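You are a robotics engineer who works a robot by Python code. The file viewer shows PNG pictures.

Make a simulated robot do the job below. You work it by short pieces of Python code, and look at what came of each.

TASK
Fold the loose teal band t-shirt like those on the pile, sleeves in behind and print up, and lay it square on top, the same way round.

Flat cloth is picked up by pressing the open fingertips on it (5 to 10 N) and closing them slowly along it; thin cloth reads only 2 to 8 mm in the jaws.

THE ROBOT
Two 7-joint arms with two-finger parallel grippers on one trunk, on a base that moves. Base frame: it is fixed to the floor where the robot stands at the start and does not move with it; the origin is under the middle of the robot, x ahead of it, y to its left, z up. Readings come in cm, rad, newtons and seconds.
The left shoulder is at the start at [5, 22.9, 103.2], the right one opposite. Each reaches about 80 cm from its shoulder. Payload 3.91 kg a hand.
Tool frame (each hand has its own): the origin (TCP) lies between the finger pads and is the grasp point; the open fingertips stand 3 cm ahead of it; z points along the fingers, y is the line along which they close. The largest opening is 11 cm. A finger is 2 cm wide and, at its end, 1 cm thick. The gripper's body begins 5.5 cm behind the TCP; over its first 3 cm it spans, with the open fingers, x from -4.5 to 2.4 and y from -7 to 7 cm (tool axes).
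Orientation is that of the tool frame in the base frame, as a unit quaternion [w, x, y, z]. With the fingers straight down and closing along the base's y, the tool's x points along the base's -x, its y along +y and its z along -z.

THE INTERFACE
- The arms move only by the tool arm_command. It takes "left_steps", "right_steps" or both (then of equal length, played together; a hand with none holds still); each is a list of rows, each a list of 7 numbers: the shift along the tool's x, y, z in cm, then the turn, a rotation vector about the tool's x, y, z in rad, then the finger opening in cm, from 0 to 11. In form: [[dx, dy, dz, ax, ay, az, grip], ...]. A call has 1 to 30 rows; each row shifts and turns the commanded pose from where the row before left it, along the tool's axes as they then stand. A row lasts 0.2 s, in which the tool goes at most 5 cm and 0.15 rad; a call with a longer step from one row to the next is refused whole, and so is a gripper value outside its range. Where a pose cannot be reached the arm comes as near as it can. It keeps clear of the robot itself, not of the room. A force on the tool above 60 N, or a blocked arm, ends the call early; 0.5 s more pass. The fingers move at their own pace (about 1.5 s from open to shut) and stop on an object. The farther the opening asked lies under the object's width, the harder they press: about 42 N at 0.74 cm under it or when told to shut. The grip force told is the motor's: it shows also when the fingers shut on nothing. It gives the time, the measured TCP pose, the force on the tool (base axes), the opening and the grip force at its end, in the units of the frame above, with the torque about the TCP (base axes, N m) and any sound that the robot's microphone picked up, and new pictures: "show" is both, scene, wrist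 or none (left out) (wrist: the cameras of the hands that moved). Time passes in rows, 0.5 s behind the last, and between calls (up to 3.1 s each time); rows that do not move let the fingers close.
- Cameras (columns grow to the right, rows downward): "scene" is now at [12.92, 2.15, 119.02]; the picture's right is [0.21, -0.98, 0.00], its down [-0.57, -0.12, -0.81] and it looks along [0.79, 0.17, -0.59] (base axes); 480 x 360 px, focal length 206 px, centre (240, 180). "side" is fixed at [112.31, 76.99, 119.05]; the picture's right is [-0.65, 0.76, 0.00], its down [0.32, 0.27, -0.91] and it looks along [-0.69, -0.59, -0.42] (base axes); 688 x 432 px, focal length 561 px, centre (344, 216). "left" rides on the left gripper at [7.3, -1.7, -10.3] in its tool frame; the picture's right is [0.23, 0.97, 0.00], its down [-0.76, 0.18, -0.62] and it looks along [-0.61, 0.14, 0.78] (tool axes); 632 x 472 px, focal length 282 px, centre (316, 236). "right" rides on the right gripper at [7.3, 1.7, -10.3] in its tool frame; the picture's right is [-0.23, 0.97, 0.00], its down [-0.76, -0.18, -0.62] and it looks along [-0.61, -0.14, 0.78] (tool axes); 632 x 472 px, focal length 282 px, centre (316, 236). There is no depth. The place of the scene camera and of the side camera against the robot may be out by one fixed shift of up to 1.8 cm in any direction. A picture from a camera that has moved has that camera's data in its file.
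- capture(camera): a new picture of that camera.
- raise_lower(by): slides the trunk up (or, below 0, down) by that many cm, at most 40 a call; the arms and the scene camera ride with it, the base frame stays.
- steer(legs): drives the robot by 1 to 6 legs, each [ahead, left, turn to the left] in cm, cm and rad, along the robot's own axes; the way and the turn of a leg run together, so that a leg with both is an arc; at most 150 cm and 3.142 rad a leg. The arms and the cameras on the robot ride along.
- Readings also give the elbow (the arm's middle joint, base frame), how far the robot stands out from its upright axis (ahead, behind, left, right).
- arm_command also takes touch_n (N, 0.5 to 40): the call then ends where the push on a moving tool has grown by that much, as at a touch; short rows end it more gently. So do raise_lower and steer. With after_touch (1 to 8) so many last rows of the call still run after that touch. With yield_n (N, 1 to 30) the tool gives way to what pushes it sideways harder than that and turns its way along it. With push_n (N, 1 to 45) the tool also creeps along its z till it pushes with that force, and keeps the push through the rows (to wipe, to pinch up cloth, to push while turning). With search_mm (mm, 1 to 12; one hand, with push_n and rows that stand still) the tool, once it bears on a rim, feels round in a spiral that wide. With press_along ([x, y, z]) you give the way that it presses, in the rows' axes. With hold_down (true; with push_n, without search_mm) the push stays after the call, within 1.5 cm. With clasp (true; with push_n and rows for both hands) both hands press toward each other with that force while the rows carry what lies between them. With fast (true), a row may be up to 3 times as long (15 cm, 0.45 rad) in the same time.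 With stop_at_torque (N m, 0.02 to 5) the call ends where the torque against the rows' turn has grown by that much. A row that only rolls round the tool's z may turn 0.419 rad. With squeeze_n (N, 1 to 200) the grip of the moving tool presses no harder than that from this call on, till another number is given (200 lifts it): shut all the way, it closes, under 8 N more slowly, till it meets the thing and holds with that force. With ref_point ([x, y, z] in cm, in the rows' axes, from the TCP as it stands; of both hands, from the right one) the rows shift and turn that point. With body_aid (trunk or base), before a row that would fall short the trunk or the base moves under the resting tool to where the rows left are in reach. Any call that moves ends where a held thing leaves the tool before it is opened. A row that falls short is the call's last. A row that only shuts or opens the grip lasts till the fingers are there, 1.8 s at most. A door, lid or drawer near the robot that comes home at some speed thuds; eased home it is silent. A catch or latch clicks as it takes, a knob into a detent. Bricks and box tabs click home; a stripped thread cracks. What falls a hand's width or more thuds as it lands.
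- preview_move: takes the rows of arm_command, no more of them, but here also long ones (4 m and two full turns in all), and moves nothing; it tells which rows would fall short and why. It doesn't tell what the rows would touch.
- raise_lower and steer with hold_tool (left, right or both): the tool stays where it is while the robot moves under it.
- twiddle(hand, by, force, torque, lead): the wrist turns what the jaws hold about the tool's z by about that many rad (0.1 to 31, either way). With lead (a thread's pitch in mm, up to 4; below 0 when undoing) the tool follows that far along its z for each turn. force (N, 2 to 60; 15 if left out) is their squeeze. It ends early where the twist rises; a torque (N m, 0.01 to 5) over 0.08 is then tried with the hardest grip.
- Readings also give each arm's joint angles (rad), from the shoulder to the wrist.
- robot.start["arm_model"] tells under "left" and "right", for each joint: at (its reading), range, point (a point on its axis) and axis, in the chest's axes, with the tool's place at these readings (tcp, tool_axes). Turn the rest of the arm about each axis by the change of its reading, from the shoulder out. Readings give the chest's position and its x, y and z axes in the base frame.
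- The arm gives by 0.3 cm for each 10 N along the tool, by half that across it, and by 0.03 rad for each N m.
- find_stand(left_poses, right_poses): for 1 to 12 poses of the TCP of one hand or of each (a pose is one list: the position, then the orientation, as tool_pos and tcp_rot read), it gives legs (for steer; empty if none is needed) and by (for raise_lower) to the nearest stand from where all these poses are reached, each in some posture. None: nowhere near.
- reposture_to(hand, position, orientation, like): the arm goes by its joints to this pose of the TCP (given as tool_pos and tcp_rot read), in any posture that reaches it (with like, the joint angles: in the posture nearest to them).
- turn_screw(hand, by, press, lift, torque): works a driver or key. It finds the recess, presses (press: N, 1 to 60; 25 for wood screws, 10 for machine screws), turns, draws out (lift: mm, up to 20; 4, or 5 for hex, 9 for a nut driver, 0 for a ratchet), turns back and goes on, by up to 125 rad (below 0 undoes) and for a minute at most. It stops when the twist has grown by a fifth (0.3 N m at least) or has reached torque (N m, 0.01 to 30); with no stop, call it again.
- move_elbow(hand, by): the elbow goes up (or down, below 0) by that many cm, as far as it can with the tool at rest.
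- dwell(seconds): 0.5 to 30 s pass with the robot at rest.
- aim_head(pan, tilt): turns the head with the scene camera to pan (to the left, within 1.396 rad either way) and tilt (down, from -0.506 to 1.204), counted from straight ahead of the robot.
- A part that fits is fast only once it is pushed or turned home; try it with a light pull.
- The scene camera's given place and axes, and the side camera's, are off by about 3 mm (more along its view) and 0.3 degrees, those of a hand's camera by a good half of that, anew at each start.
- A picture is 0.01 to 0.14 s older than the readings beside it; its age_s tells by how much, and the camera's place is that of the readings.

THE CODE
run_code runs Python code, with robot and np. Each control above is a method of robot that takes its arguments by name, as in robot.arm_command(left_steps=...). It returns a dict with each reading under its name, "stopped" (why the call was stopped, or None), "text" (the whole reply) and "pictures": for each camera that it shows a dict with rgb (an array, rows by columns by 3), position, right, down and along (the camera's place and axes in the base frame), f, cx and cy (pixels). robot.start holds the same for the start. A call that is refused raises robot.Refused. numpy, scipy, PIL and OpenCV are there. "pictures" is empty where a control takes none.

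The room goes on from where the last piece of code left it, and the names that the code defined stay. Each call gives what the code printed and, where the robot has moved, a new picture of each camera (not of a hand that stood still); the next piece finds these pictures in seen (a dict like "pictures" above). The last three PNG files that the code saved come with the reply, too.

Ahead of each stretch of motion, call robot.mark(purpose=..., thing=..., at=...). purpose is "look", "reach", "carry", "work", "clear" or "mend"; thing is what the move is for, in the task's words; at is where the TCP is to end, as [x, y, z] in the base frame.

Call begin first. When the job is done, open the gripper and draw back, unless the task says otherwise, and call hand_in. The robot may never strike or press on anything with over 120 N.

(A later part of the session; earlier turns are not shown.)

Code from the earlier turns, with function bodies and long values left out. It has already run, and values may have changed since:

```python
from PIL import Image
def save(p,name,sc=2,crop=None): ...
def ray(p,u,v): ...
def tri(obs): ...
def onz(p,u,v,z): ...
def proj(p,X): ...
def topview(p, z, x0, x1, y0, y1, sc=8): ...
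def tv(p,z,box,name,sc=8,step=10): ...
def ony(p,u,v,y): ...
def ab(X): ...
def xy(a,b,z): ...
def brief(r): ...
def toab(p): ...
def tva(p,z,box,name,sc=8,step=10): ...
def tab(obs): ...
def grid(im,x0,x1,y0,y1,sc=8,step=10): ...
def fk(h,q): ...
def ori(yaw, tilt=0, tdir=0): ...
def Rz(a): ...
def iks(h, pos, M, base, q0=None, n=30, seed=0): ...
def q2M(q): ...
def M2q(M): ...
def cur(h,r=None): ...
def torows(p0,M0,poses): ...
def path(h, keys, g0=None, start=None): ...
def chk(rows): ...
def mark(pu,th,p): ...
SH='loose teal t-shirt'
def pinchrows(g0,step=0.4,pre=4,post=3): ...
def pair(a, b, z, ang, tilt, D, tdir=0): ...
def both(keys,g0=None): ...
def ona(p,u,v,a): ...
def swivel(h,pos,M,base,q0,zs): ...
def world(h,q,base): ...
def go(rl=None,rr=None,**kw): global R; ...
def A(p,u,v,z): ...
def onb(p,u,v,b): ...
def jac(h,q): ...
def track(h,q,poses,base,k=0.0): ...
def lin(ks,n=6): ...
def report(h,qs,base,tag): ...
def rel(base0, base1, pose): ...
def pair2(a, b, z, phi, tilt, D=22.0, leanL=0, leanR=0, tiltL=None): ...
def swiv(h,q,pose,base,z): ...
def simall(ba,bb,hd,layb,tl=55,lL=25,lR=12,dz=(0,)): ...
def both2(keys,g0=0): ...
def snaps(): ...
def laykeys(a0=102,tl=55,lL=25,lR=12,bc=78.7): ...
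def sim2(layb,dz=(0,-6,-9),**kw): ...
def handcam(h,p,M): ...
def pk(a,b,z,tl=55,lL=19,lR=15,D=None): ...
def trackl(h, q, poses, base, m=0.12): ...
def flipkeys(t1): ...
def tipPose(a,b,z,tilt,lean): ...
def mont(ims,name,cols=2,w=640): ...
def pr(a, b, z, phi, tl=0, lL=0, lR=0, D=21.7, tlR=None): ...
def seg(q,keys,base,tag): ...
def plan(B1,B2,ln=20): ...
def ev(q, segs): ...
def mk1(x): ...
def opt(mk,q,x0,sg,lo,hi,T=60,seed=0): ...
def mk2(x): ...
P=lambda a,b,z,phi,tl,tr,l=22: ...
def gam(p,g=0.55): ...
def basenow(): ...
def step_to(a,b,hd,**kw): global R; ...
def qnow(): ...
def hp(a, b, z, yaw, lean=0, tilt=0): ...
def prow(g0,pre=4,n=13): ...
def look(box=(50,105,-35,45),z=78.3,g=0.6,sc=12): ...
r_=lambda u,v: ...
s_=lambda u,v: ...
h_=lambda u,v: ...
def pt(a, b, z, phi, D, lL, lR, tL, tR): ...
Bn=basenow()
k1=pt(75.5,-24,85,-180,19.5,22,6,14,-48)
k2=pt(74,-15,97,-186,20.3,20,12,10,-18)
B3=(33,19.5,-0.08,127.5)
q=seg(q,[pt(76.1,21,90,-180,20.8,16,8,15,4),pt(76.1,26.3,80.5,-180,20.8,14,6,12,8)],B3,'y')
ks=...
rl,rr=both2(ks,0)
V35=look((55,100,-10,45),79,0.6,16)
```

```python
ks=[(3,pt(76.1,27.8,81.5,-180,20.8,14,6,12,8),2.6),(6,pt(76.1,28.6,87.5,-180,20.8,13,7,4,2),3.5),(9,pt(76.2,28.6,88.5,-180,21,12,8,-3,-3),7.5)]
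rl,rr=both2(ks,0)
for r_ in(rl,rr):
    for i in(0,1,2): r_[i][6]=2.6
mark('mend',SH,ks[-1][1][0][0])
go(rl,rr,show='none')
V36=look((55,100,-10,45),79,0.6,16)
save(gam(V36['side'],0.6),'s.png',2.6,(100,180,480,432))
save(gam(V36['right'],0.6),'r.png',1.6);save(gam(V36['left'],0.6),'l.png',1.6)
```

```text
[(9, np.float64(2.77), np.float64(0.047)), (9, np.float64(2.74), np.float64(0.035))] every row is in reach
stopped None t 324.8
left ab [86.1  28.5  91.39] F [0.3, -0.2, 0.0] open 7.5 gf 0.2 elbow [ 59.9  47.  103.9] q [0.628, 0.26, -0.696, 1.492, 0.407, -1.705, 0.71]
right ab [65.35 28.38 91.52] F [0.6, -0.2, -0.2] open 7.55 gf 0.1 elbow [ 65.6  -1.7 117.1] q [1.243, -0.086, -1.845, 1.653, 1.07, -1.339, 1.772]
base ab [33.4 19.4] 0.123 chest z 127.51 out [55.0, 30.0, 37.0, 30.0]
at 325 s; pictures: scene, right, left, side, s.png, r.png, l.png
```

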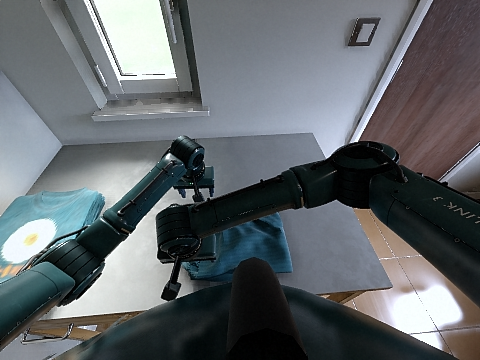

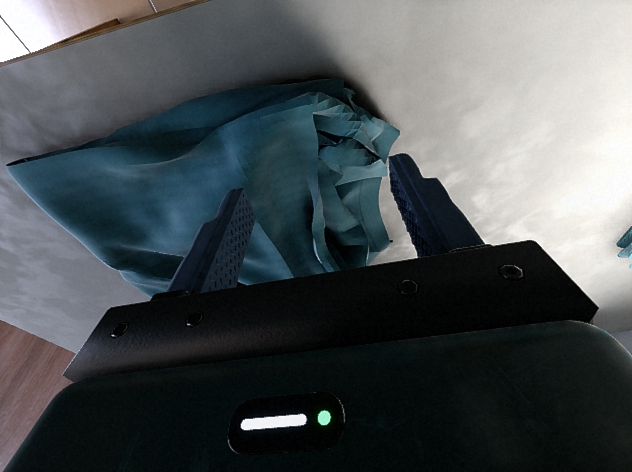

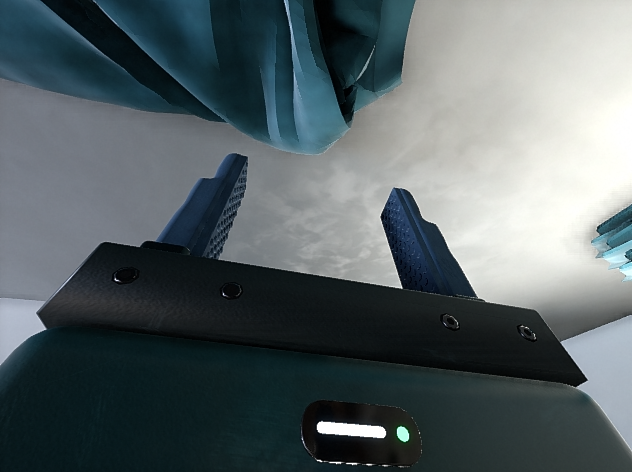

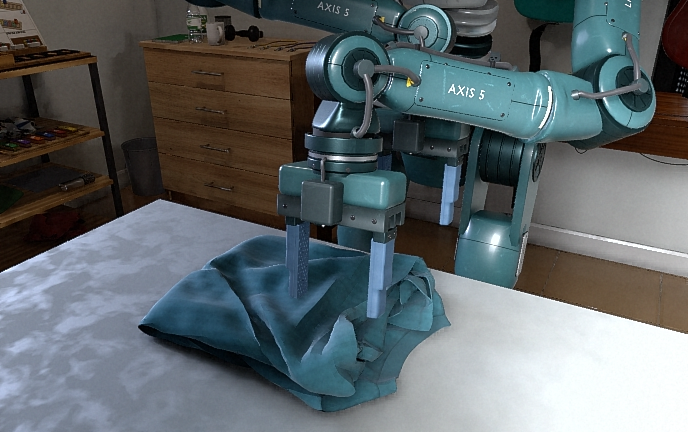

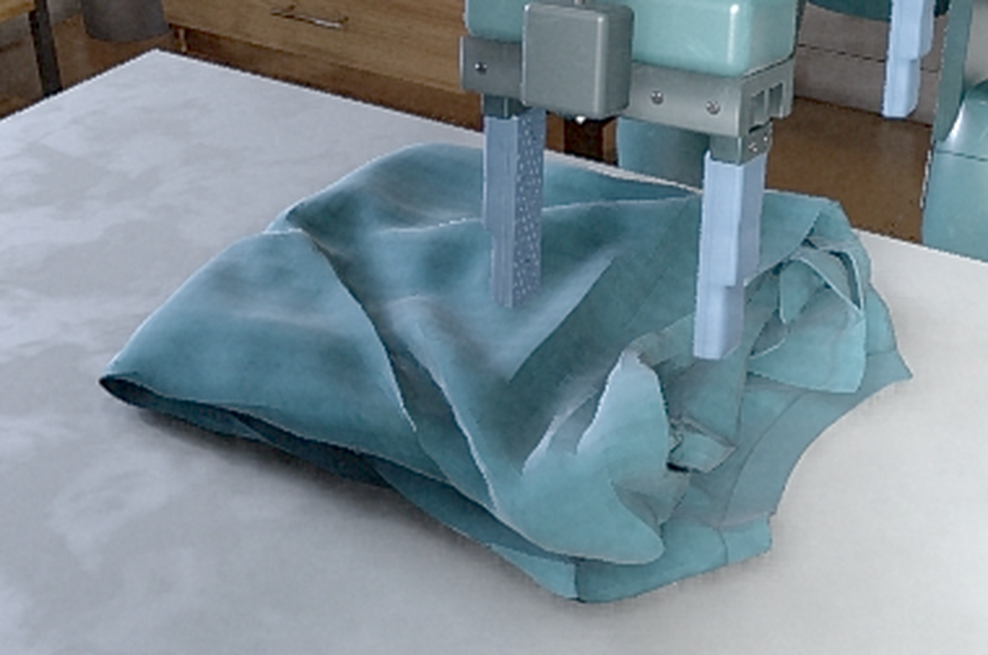

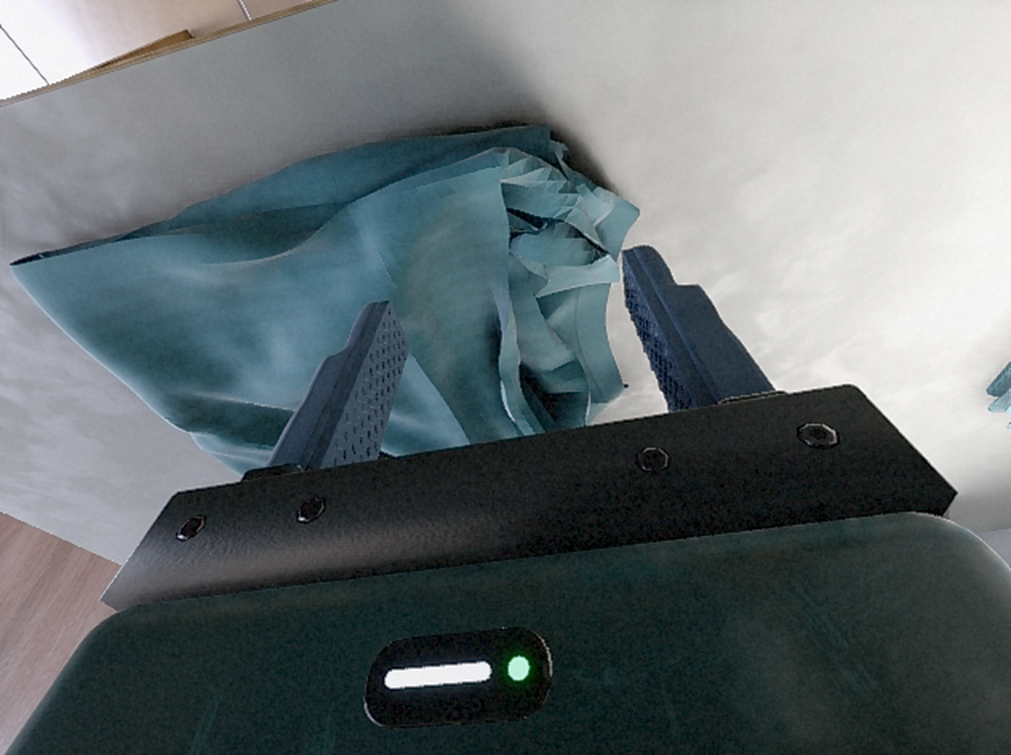

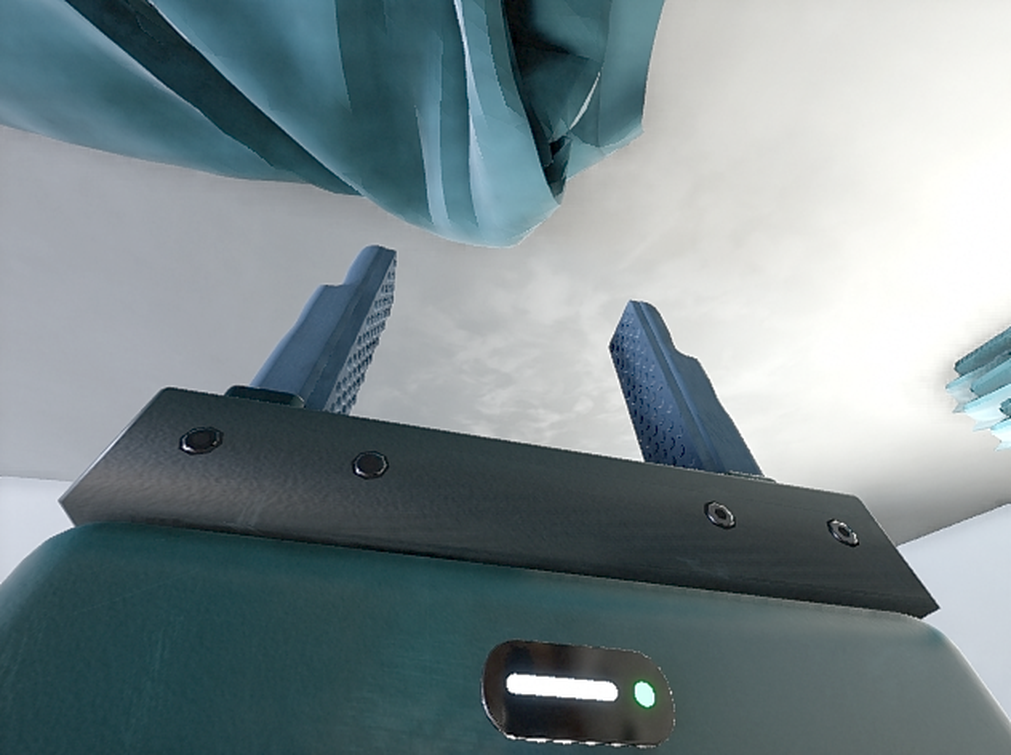

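```python
def rect2(pairs,box,sc=20,g=0.6,step=2,name='a.png'):
    im=[]
    for p_,z in pairs:
        q_=dict(p_);q_['rgb']=gam(q_,g);tva(q_,z,box,name,sc,step);im.append(Image.open(name).copy())
    O=Image.new('RGB',(im[0].width*len(im),im[0].height))
    for i,t in enumerate(im): O.paste(t,(i*t.width,0))
    O.save(name)
rect2([(V36['right'],78),(V36['right'],81),(V36['side'],78)],(58,94,18,40),20,name='a.png')
rect2([(V36['left'],78),(V36['left'],81),(V36['side'],81)],(58,94,18,40),20,name='b.png')
save(gam(V36['right'],0.6),'r.png',6,(270,60,420,220))
```

```text
at 325 s; pictures: a.png, b.png, r.png
```

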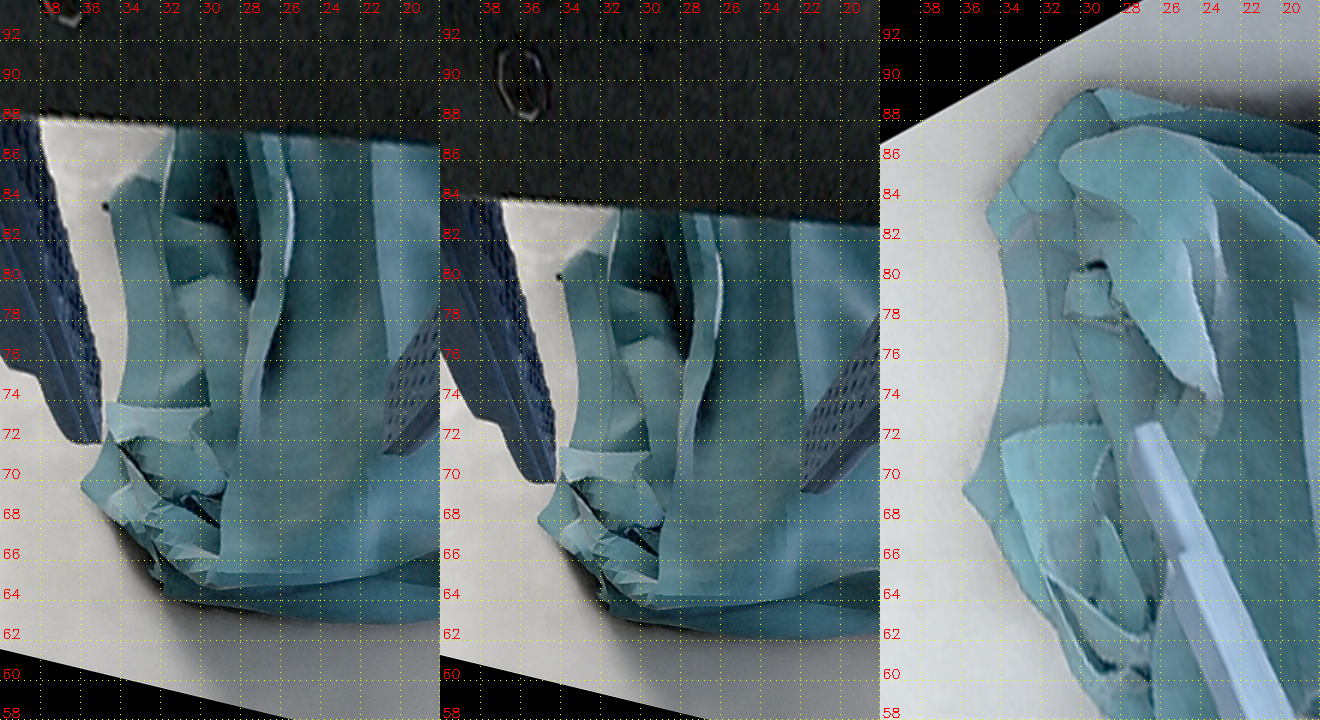

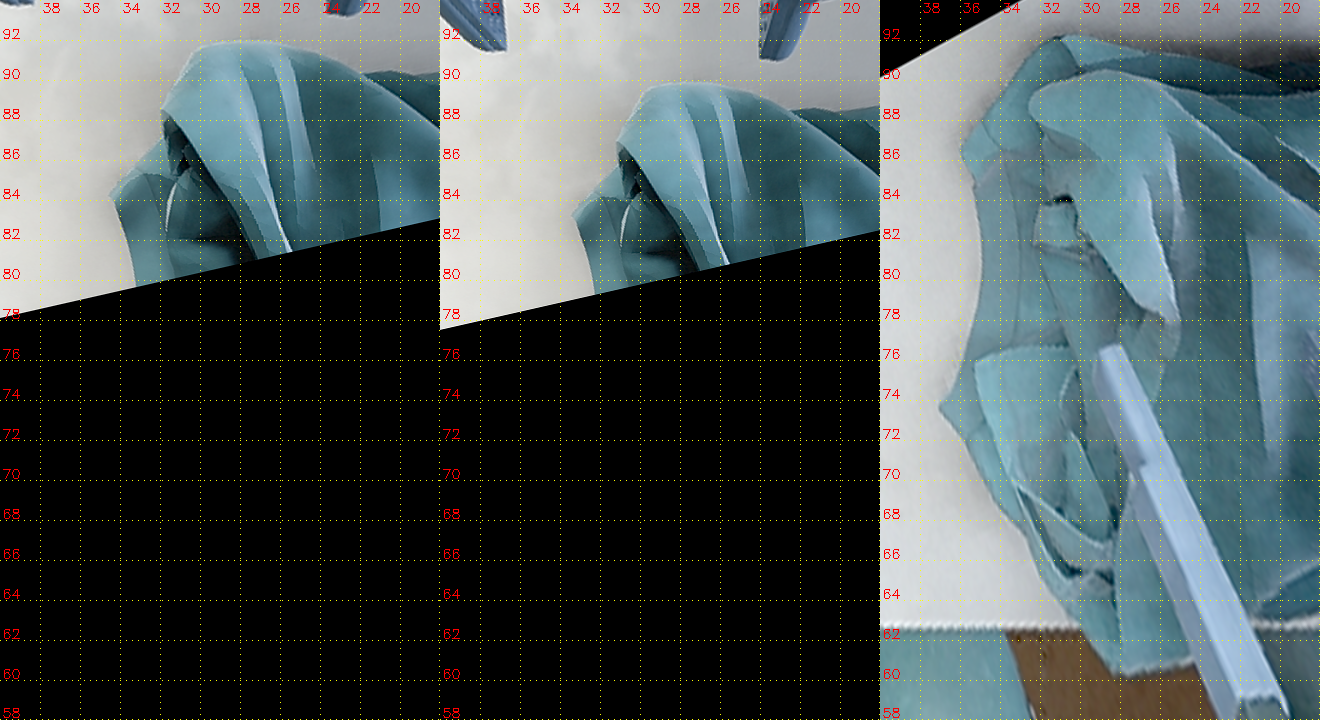

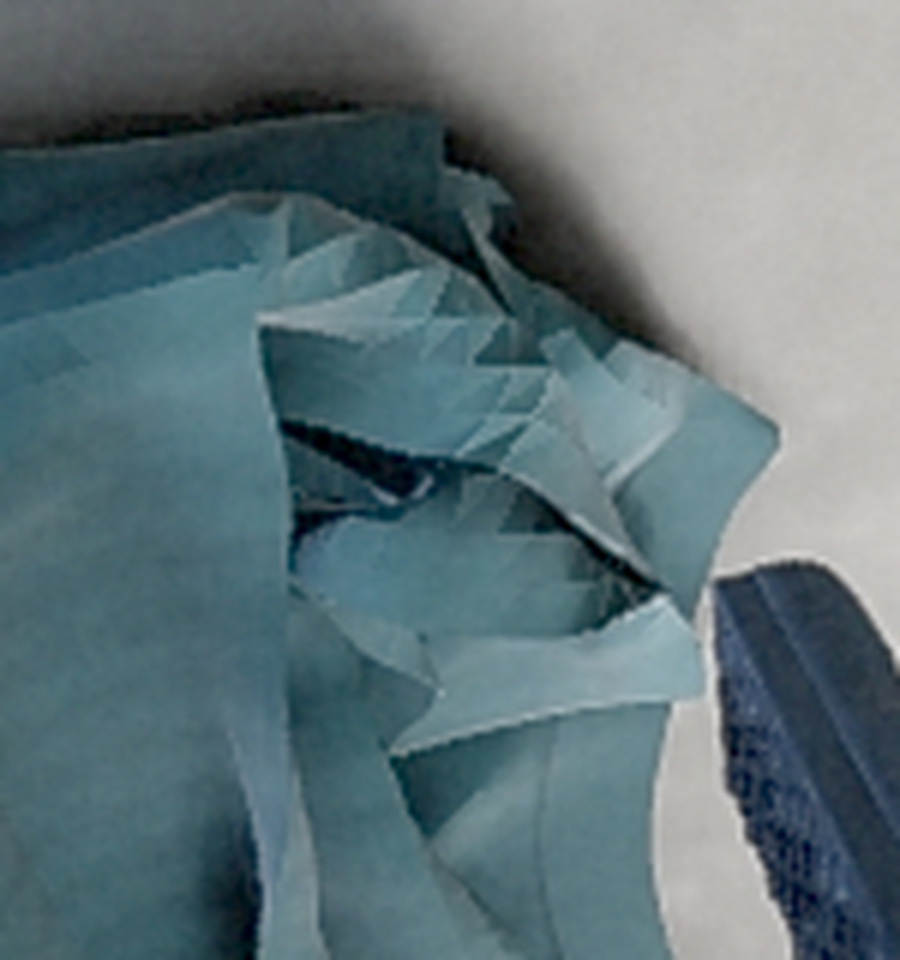

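```python
Bn=basenow();D5=18.8
pin=(hp(86.3,28.1,78.6,-180,14,4),hp(67.6,29.0,78.3,-180,12,4))
q5=seg(qnow(),[pin],Bn,'pin')
def mk5(x):
    B4=(x[0],x[1],x[2],127.5);l=x[3]
    T=lambda a,b,z,phi,tl,tr: pt(a,b,z,phi,D5,l,l,tl,tr)
    hang=T(x[4],x[5],109,x[6],x[7],x[8])
    ride=tuple(rel(Bn,B4,k) for k in hang)
    return [(Bn,[pt(77,28,90,-176,D5,15,14,8,5),ride]),(B4,[T(62.5,78.7,106,-90,x[9],x[10]),T(74,78.7,101,-90,x[11],x[12]),T(83,78.7,93,-90,x[13],x[14]),T(87,78.7,85,-90,x[13],x[14])])]
x0=np.array([33,44.5,0.22,17, 66,74,-95,25,20, 25,20,20,15,10,5.])
sg=np.array([1,1,.04,3, 2,2,5,6,6, 6,6,6,6,4,4.])
lo=np.array([28,41,0.05,12, 62,66,-120,-10,-20, -10,-20,-10,-20,0,-15.]);hi=np.array([36,45.5,.3,22, 72,78.7,-90,45,45, 45,45,40,40,14,10.])
x5=opt(mk5,q5,x0,sg,lo,hi,50)
for x_ in(x0,x5):
    q=q5
    for b_,k_ in mk5(x_): q=seg(q,k_,b_,'s');print([np.round(k[0],1) for k in k_[-1]])
```

```text
pin left margin 0.35 (j6) |q6|min 1.34 maxstep 0.05 elbow b max 47 zmin 102 end q [ 0.49  0.26 -0.69  1.32  0.4  -1.34  0.67] elb [ 57.  47. 102.]
   pin right margin 0.15 (j2) |q6|min 1.24 maxstep 0.06 elbow b max 3 zmin 113 end q [ 1.07 -0.25 -2.02  1.27  0.95 -1.24  1.7 ] elb [ 63.   3. 113.]
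107 0.072 [32.2, 44.35, 0.3, 18.35, 66.12, 73.42, -115.36, 31.31, 37.95, 35.28, 28.69, 39.04, 33.55, 14.0, 9.24]
   s left margin 0.12 (j6) |q6|min 1.38 maxstep 0.26 elbow b max 67 zmin 102 end q [ 0.57  1.02 -0.4   2.38  0.87 -1.89  2.14] elb [ 53.  67. 114.]
   s right margin 0.17 (j2) |q6|min 1.27 maxstep 0.16 elbow b max 3 zmin 113 end q [ 1.76 -0.03 -1.67  1.91  1.26 -1.4   0.68] elb [ 67.  -3. 133.]
[array([ 75.9,  45.9, 111.6]), array([ 68.9,  28.5, 111.7])]
   s left margin 0.08 (j4) |q6|min 1.35 maxstep 0.16 elbow b max 98 zmin 110 end q [ 0.88  0.38 -0.81  0.9   0.49 -1.35  1.73] elb [ 54.  83. 110.]
   s right FAIL
[array([86.5, 87.2, 87.8]), array([86.7, 68.4, 87.9])]
   s left margin 0.12 (j6) |q6|min 1.38 maxstep 0.14 elbow b max 56 zmin 102 end q [ 0.45  0.54 -0.13  2.25  0.63 -1.89  1.43] elb [ 55.  56. 104.]
   s right margin 0.10 (j2) |q6|min 1.27 maxstep 0.11 elbow b max 5 zmin 113 end q [ 1.71 -0.3  -1.7   1.83  1.14 -1.89  1.13] elb [ 66.   5. 131.]
[array([ 81. ,  40.4, 111.4]), array([ 67. ,  27.9, 111.3])]
   s left margin 0.07 (j4) |q6|min 1.28 maxstep 0.13 elbow b max 87 zmin 101 end q [ 0.83  0.13 -0.45  0.78  0.1  -1.28  1.58] elb [ 52.  78. 108.]
   s right margin 0.12 (j2) |q6|min 0.86 maxstep 0.12 elbow b max 43 zmin 116 end q [ 1.21 -0.15 -1.73  0.59  1.47 -0.86 -0.52] elb [ 69.  39. 116.]
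[array([86.3, 87.2, 87.8]), array([86.5, 68.4, 87.8])]
at 325 s; pictures: none, as the robot has not moved
```

```python
KL=hp(86.3,28.2,79.7,-180,15,4);KR=hp(67.6,29.2,79.2,-180,14,4)
rl=path('left',[(5,*KL,7.4)]);rr=path('right',[(5,*KR,7.4)])
mark('reach',SH,KL[0])
go(rl,rr,show='none')
R=robot.arm_command(left_steps=prow(7.4,4,14),right_steps=prow(7.4,4,14),push_n=10,show='none');brief(R)
V37={c:robot.capture(camera=c)['pictures'][c] for c in('side','left','right')}
save(gam(V37['side'],0.6),'s.png',2.6,(100,180,480,432))
save(gam(V37['right'],0.6),'r.png',1.6);save(gam(V37['left'],0.6),'l.png',1.6)
```

```text
[(5, np.float64(1.76), np.float64(0.026)), (5, np.float64(1.92), np.float64(0.032))] every row is in reach
stopped None t 326.9
left ab [85.5  28.35 82.56] F [0.2, -0.3, 0.2] open 7.5 gf 0.0 elbow [ 56.3  47.5 101.4] q [0.485, 0.267, -0.686, 1.374, 0.387, -1.365, 0.682]
right ab [66.79 29.41 82.16] F [0.7, -0.3, 0.1] open 7.45 gf 0.1 elbow [ 63.    3.5 113.1] q [1.094, -0.251, -2.028, 1.312, 0.927, -1.271, 1.749]
base ab [33.4 19.4] 0.123 chest z 127.41 out [54.0, 30.0, 37.0, 30.0]
stopped None t 332.3
left ab [86.05 27.98 81.56] F [0.7, -3.1, 11.2] open 0.8 gf 30.6 elbow [ 56.6  46.8 101.4] q [0.494, 0.246, -0.686, 1.311, 0.384, -1.316, 0.667]
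right ab [67.41 29.07 80.84] F [3.7, -4.8, 12.6] open 1.0 gf 41.8 elbow [ 62.5   3.5 112.3] q [1.065, -0.257, -2.039, 1.257, 0.901, -1.25, 1.723]
base ab [33.4 19.4] 0.123 chest z 127.4 out [54.0, 30.0, 37.0, 30.0]
at 334 s; pictures: scene, right, left, side, s.png, r.png, l.png
```

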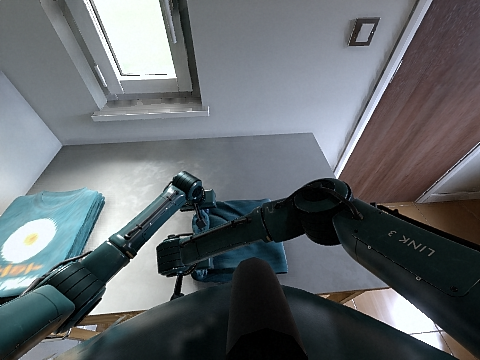

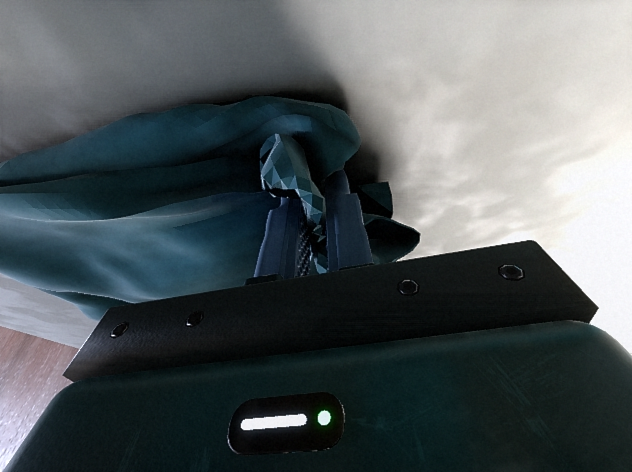

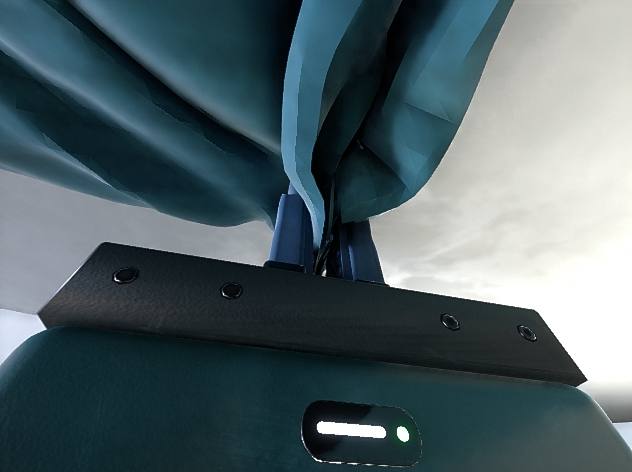

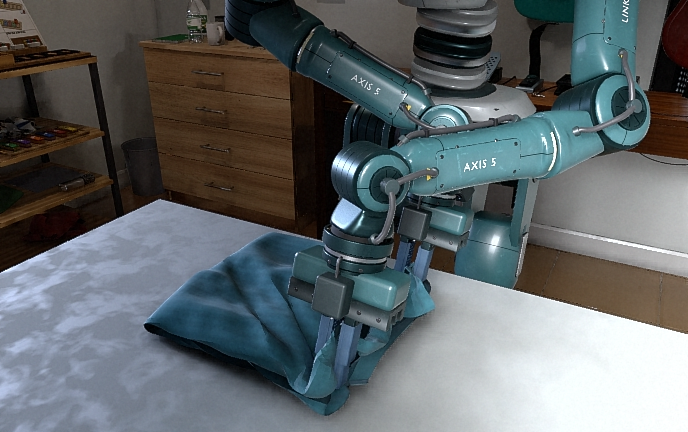

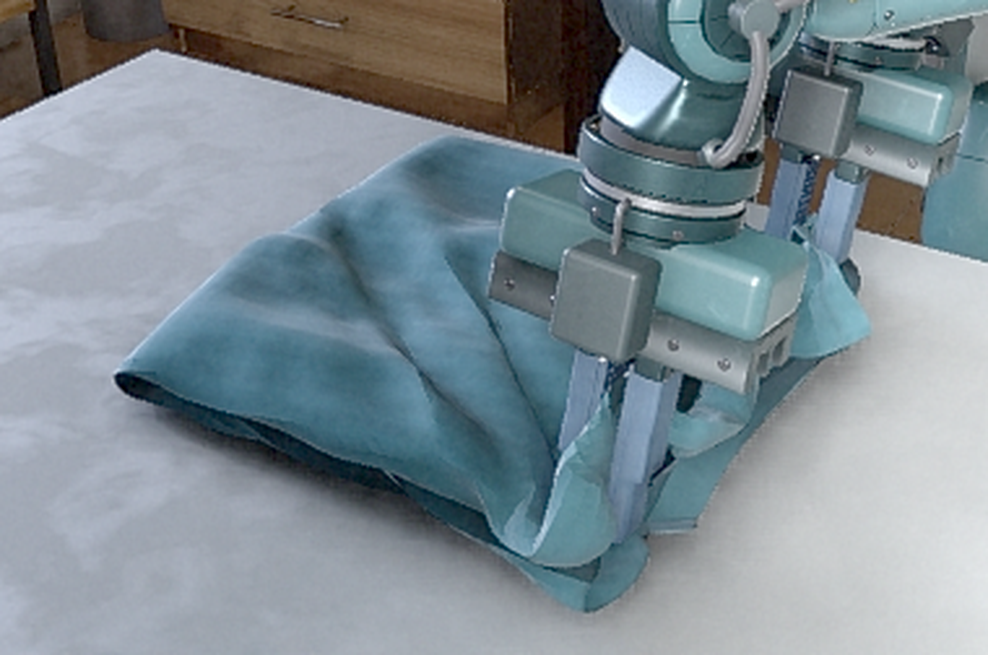

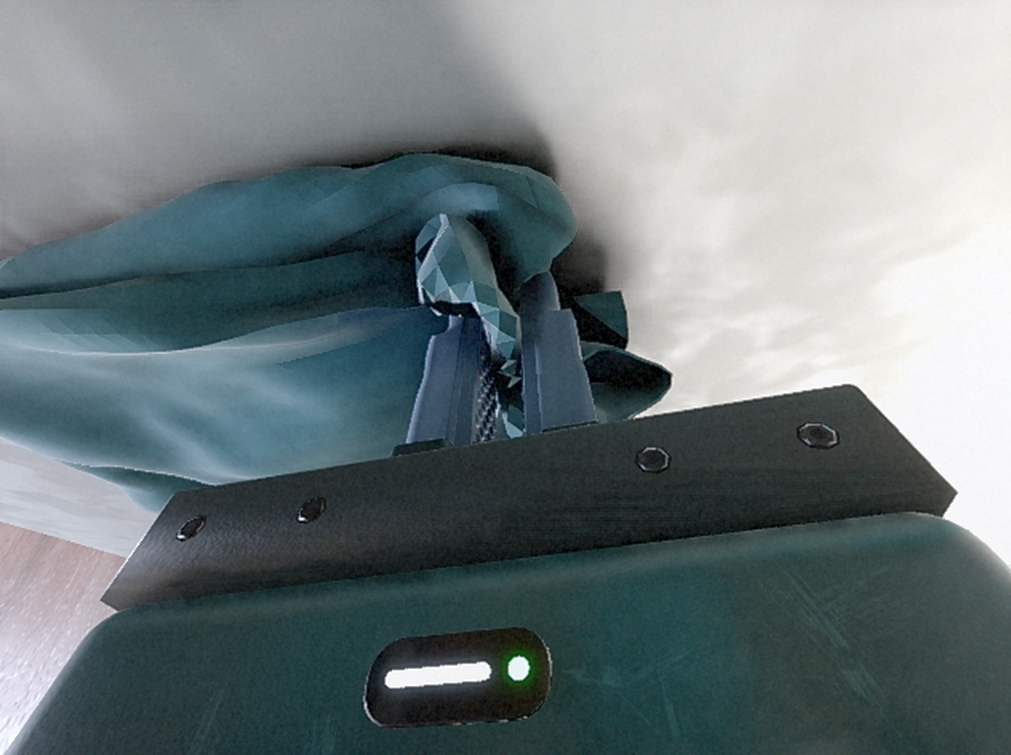

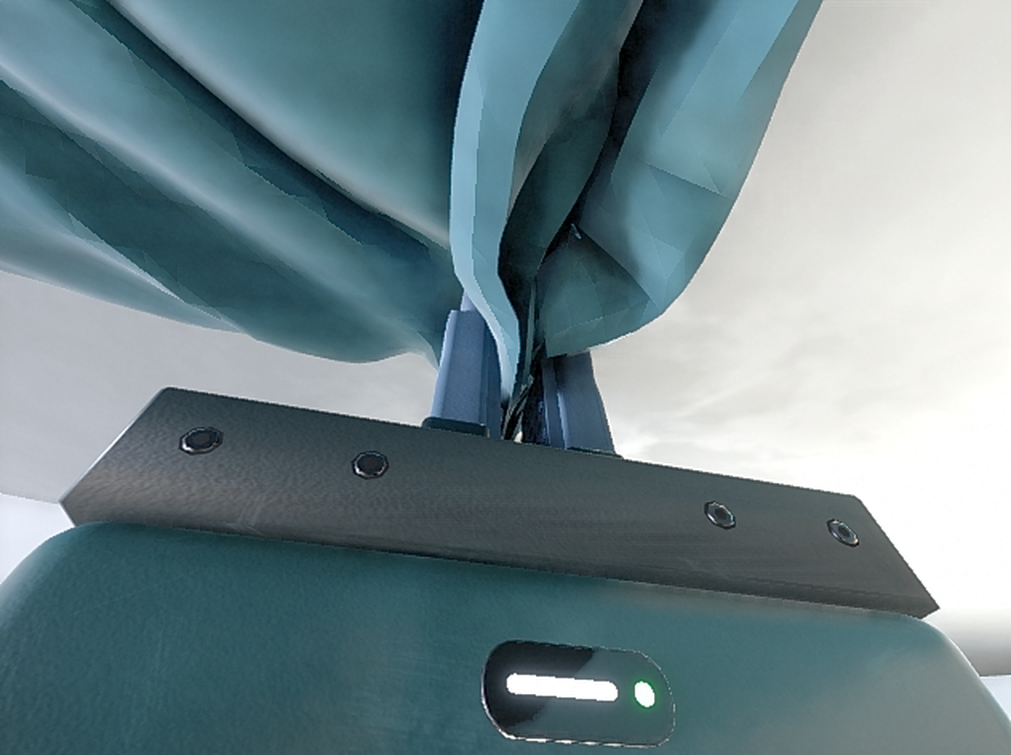

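```python
k=pt(77.2,28,88.5,-177.5,18.7,15,14,8,6)
rl,rr=both2([(5,k,0)],0)
mark('carry',SH,k[0][0])
go(rl,rr,show='none')
V38={c:robot.capture(camera=c)['pictures'][c] for c in('side','left','right')}
save(gam(V38['side'],0.6),'s.png',2.6,(100,140,480,432))
save(gam(V38['right'],0.6),'r.png',1.6);save(gam(V38['left'],0.6),'l.png',1.6)
```

```text
[(5, np.float64(1.97), np.float64(0.015)), (5, np.float64(2.13), np.float64(0.011))] every row is in reach
stopped None t 336.9
left ab [85.69 29.01 90.73] F [0.0, -0.4, -0.9] open 0.78 gf 29.4 elbow [ 57.3  48.7 102.3] q [0.518, 0.307, -0.59, 1.583, 0.469, -1.573, 0.731]
right ab [67.13 27.95 90.93] F [0.8, -0.2, -0.9] open 0.85 gf 37.3 elbow [ 65.5   0.7 117.6] q [1.26, -0.164, -1.892, 1.567, 1.031, -1.436, 1.724]
base ab [33.4 19.4] 0.123 chest z 127.43 out [54.0, 30.0, 38.0, 30.0]
at 337 s; pictures: scene, right, left, side, s.png, r.png, l.png
```

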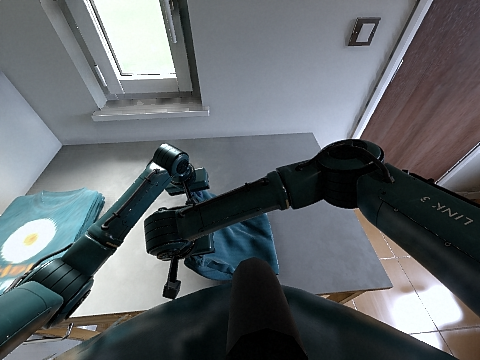

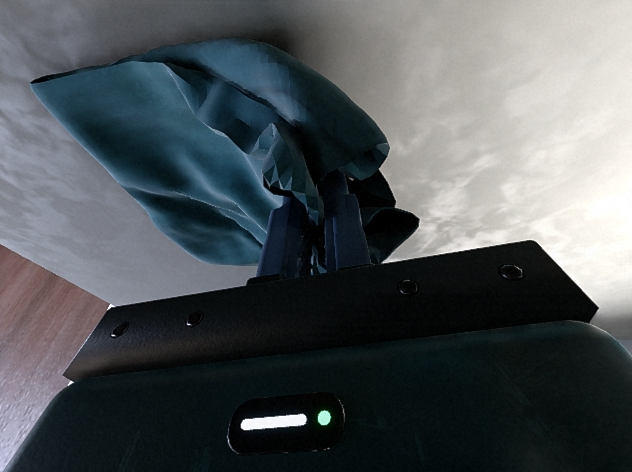

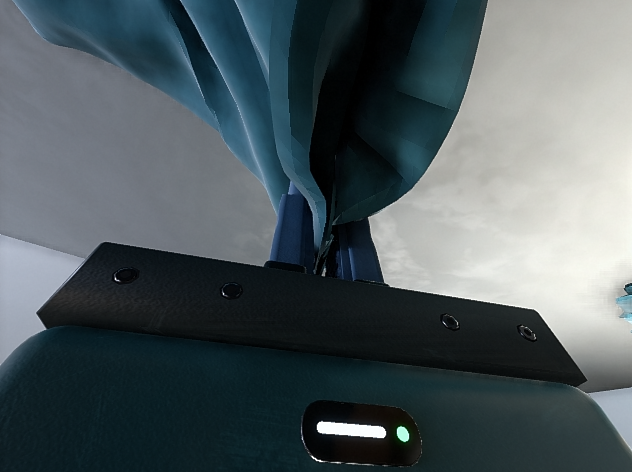

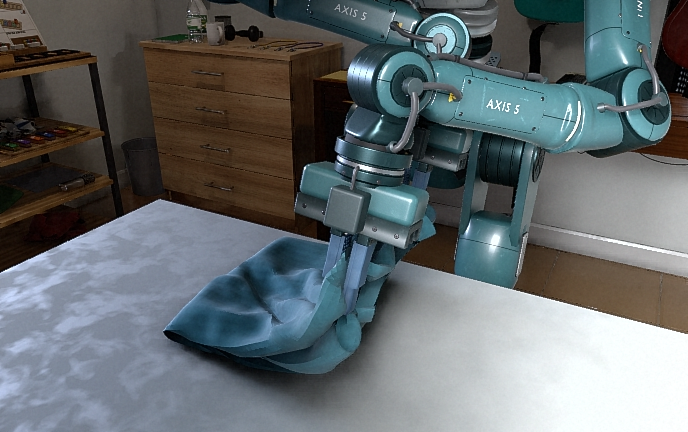

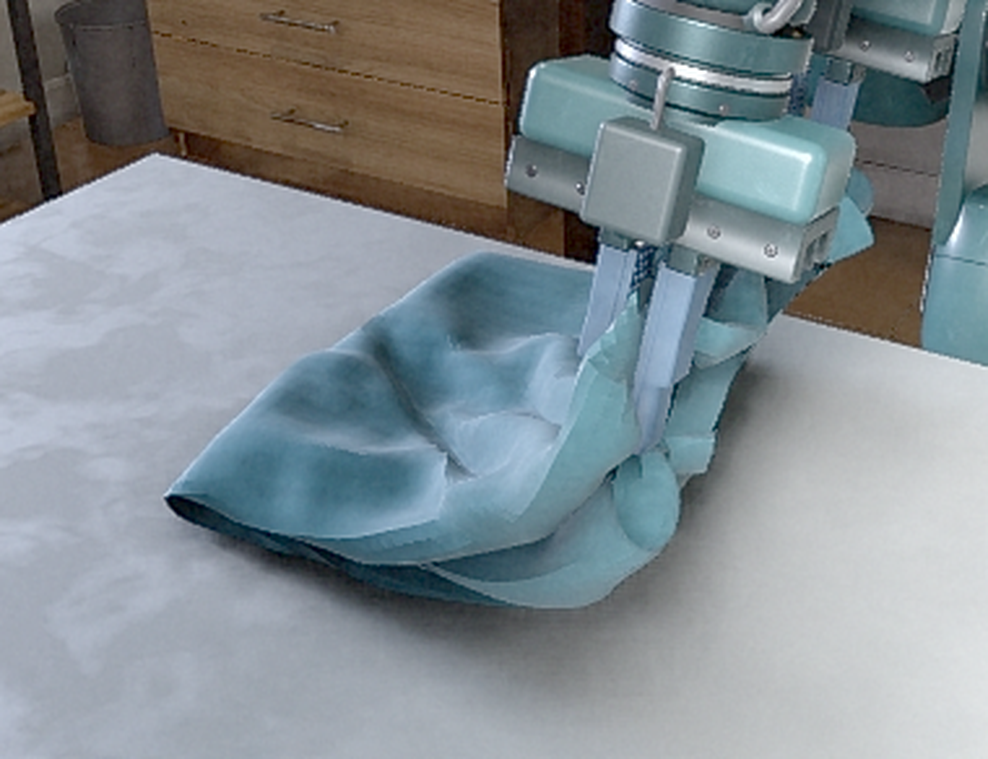

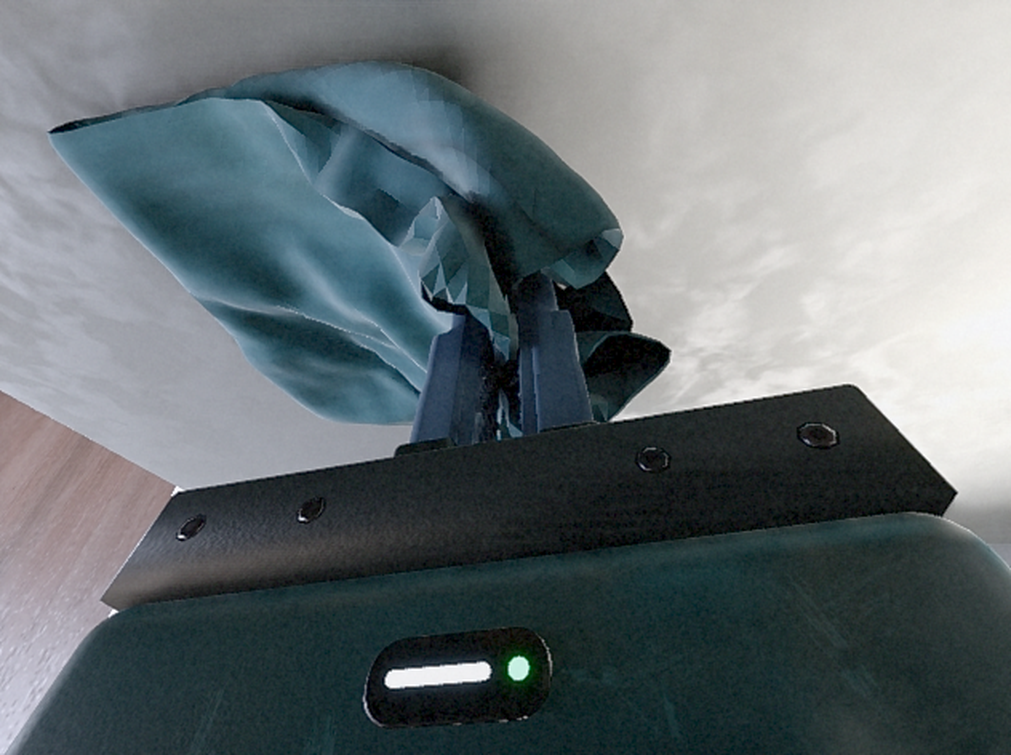

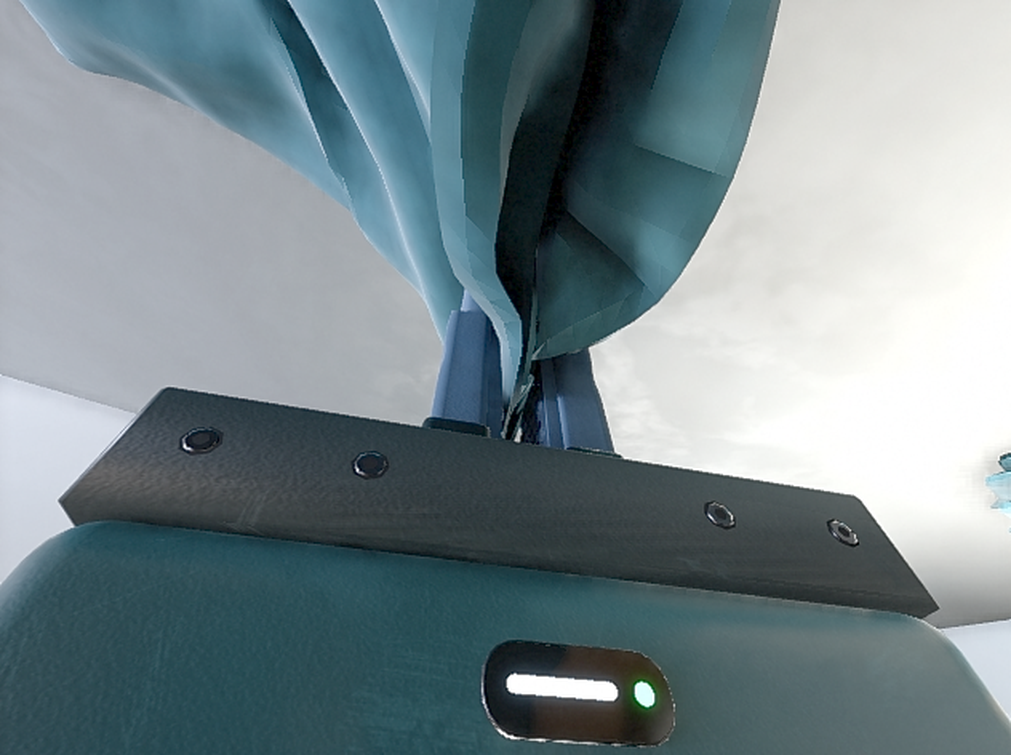

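```python
Bn=basenow();B4=(32.2,44.0,0.3,127.5);l5=18
T=lambda a,b,z,phi,tl,tr: pt(a,b,z,phi,18.7,l5,l5,tl,tr)
hang=T(66.3,73,109.5,-115,30,34)
ride=tuple(rel(Bn,B4,k) for k in hang)
k1=T(77,28.5,102,-173,14,12)
q=seg(qnow(),[k1,ride],Bn,'x');print([np.round(k[0],1) for k in ride])
q=seg(q,[T(63,78.7,106,-90,33,28),T(74,78.7,101,-90,34,28),T(83,78.7,93,-90,16,10),T(87,78.7,85,-90,14,10)],B4,'y')
rl,rr=both2([(6,k1,0),(14,ride,0)],0)
mark('carry',SH,(87,88,88))
go(rl,rr,show='none')
V39={c:robot.capture(camera=c)['pictures'][c] for c in('scene','side','left','right')}
save(gam(V39['side'],0.6),'s.png',2.2,(200,0,688,432))
save(gam(V39['scene'],0.5),'s2.png',3,(100,80,380,320))
```

```text
x left margin 0.12 (j6) |q6|min 1.61 maxstep 0.09 elbow b max 58 zmin 102 end q [ 0.51  0.6  -0.19  2.23  0.69 -1.89  1.5 ] elb [ 56.  58. 106.]
   x right margin 0.15 (j2) |q6|min 1.47 maxstep 0.07 elbow b max 3 zmin 119 end q [ 1.77 -0.25 -1.7   1.84  1.21 -1.79  1.14] elb [ 66.   3. 133.]
[array([ 81.1,  40.2, 111.9]), array([ 67.3,  27.6, 111.8])]
   y left margin 0.11 (j4) |q6|min 1.27 maxstep 0.11 elbow b max 88 zmin 103 end q [ 0.85  0.16 -0.52  0.77  0.18 -1.27  1.6 ] elb [ 52.  78. 108.]
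   y right margin 0.16 (j2) |q6|min 0.85 maxstep 0.11 elbow b max 41 zmin 116 end q [ 1.21 -0.17 -1.76  0.56  1.48 -0.85 -0.51] elb [ 69.  39. 116.]
[(14, np.float64(2.91), np.float64(0.085)), (14, np.float64(2.88), np.float64(0.091))] every row is in reach
stopped None t 340.5
left ab [ 81.21  40.1  111.88] F [-0.7, -0.7, -1.0] open 0.75 gf 28.9 elbow [ 56.2  61.5 109.4] q [0.579, 0.766, -0.337, 2.227, 0.808, -1.766, 1.641]
right ab [ 67.3   27.72 111.72] F [1.4, 0.4, -1.2] open 0.85 gf 36.2 elbow [ 65.6   3.8 134.6] q [1.826, -0.267, -1.73, 1.843, 1.257, -1.74, 1.164]
base ab [33.4 19.4] 0.123 chest z 127.47 out [49.0, 30.0, 51.0, 30.0]
at 342 s; pictures: scene, right, left, side, s.png, s2.png
```

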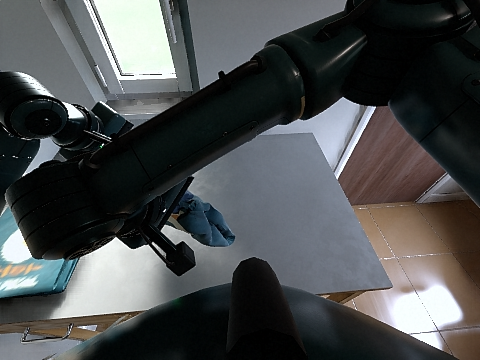

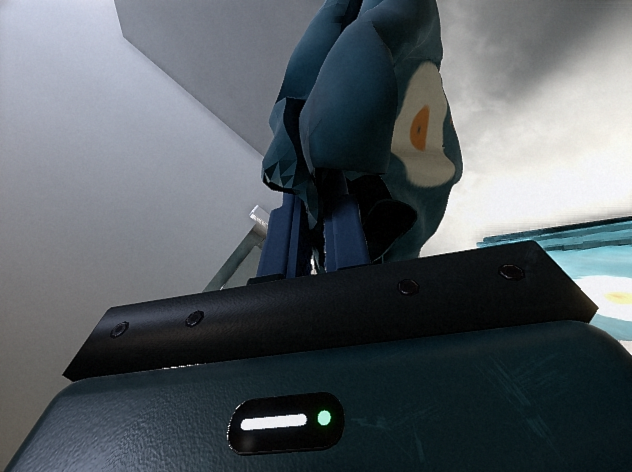

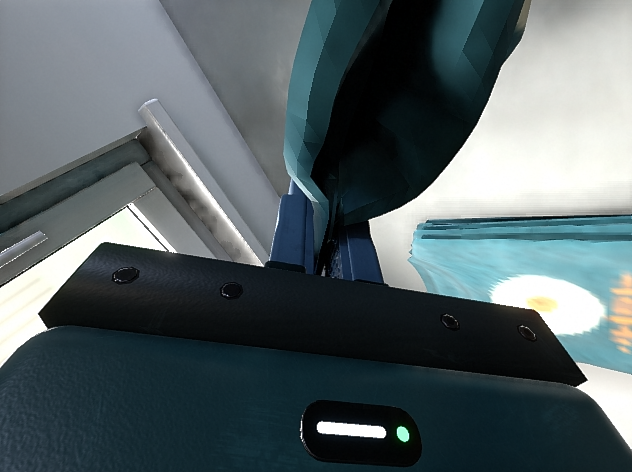

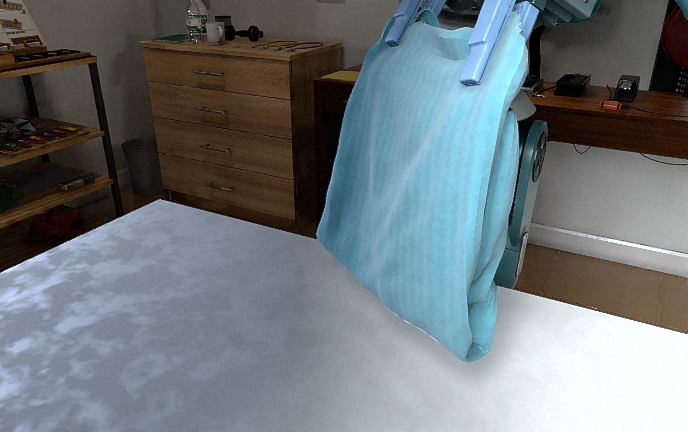

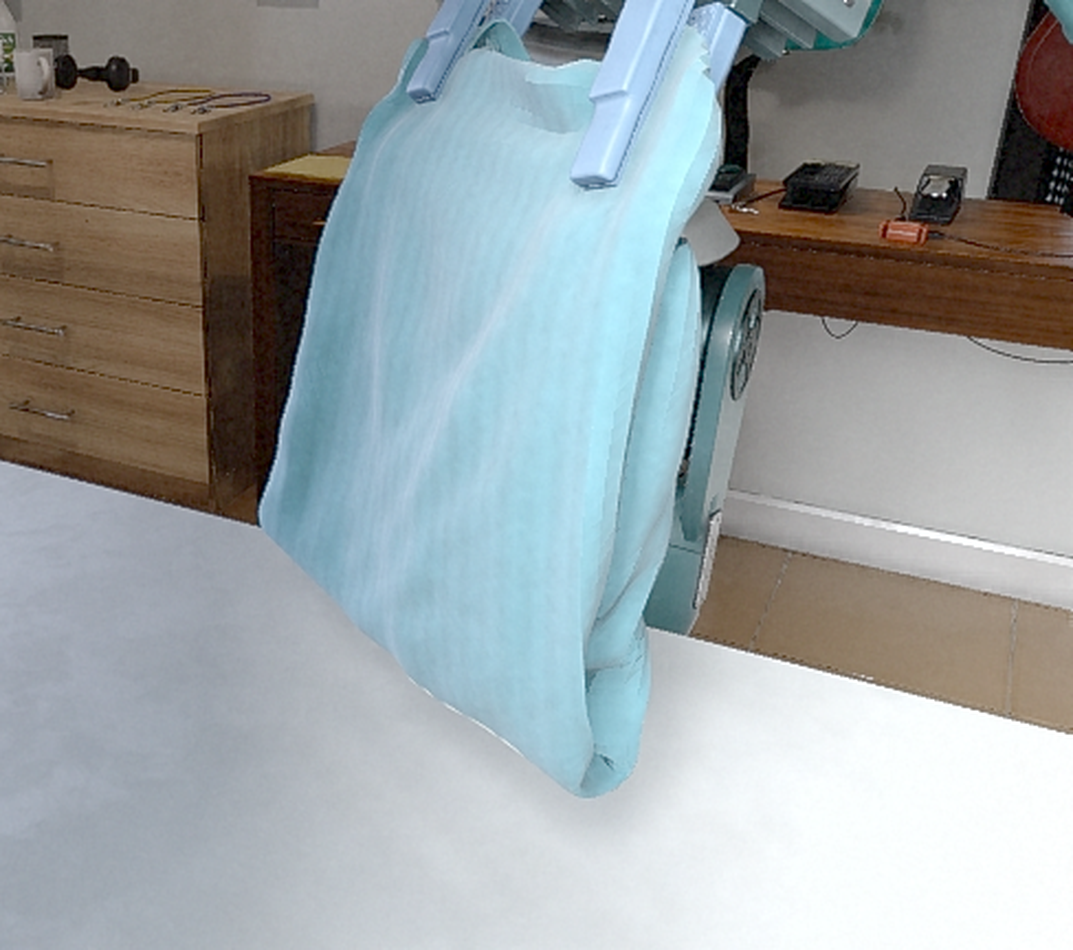

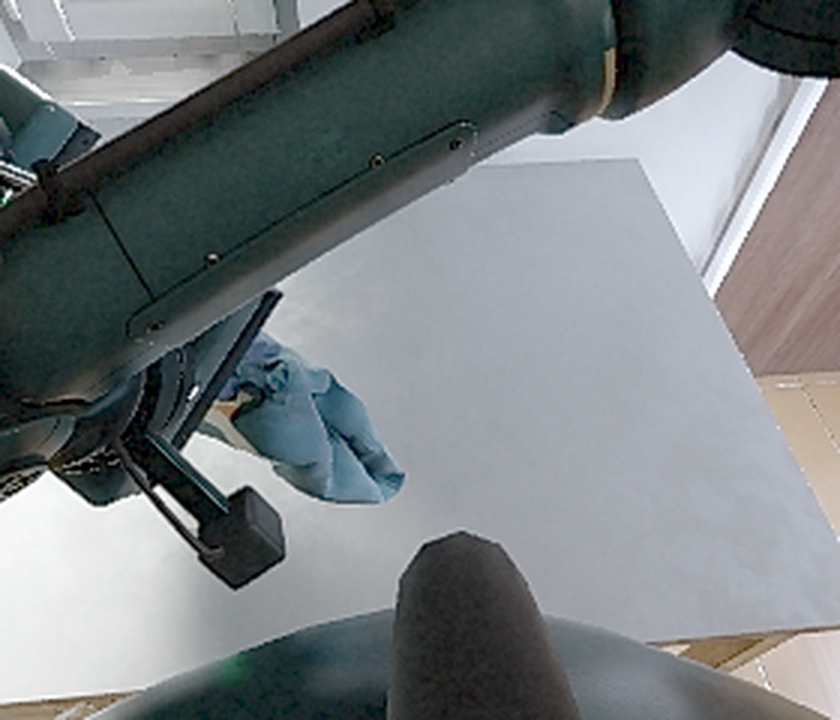

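```python
tl_=cur('left')[0]+3*cur('left')[1][:,2];tr_=cur('right')[0]+3*cur('right')[1][:,2]
u=(tl_-tr_);u[2]=0;u/=np.linalg.norm(u);nn=np.array([u[1],-u[0],0]);c0=(tl_+tr_)/2
def onpl(p,uv,off=0):
    o,d=ray(toab(p),*uv);X=o+d*((c0+off*nn-o)@nn)/(d@nn);return np.round([(X-c0)@u,X[2]],1)
print(np.round(tl_,1),np.round(tr_,1),nn)
for n,uv in dict(bR=(318,240),bL=(472,361),bM=(400,318),tipL=(470,85),tipR=(392,46),midR=(335,160),midL=(490,200)).items(): print(n,[onpl(V39['side'],uv,o).tolist() for o in(0,2)])
print(tab([(V39['side'],318,238),(V39['scene'],234,240)]))
save(gam(V39['right'],0.5),'r.png',3,(230,0,500,280))
```

```text
[ 82.8  39.7 109.4] [ 69.1  27.2 109.4] [ 0.67254365 -0.74005746  0.        ]
bR [[-58.1, 63.1], [-47.3, 68.7]]
bL [[14.0, 87.2], [17.5, 90.4]]
bM [[-4.5, 79.2], [0.9, 83.2]]
tipL [[8.6, 110.0], [12.7, 110.9]]
tipR [[-11.2, 110.3], [-5.1, 111.2]]
midR [[-40.4, 87.4], [-31.4, 90.6]]
midL [[13.8, 102.4], [17.4, 104.0]]
(array([71.06, 17.93, 86.33]), array([0.01, 0.01]))
at 342 s; pictures: r.png
```

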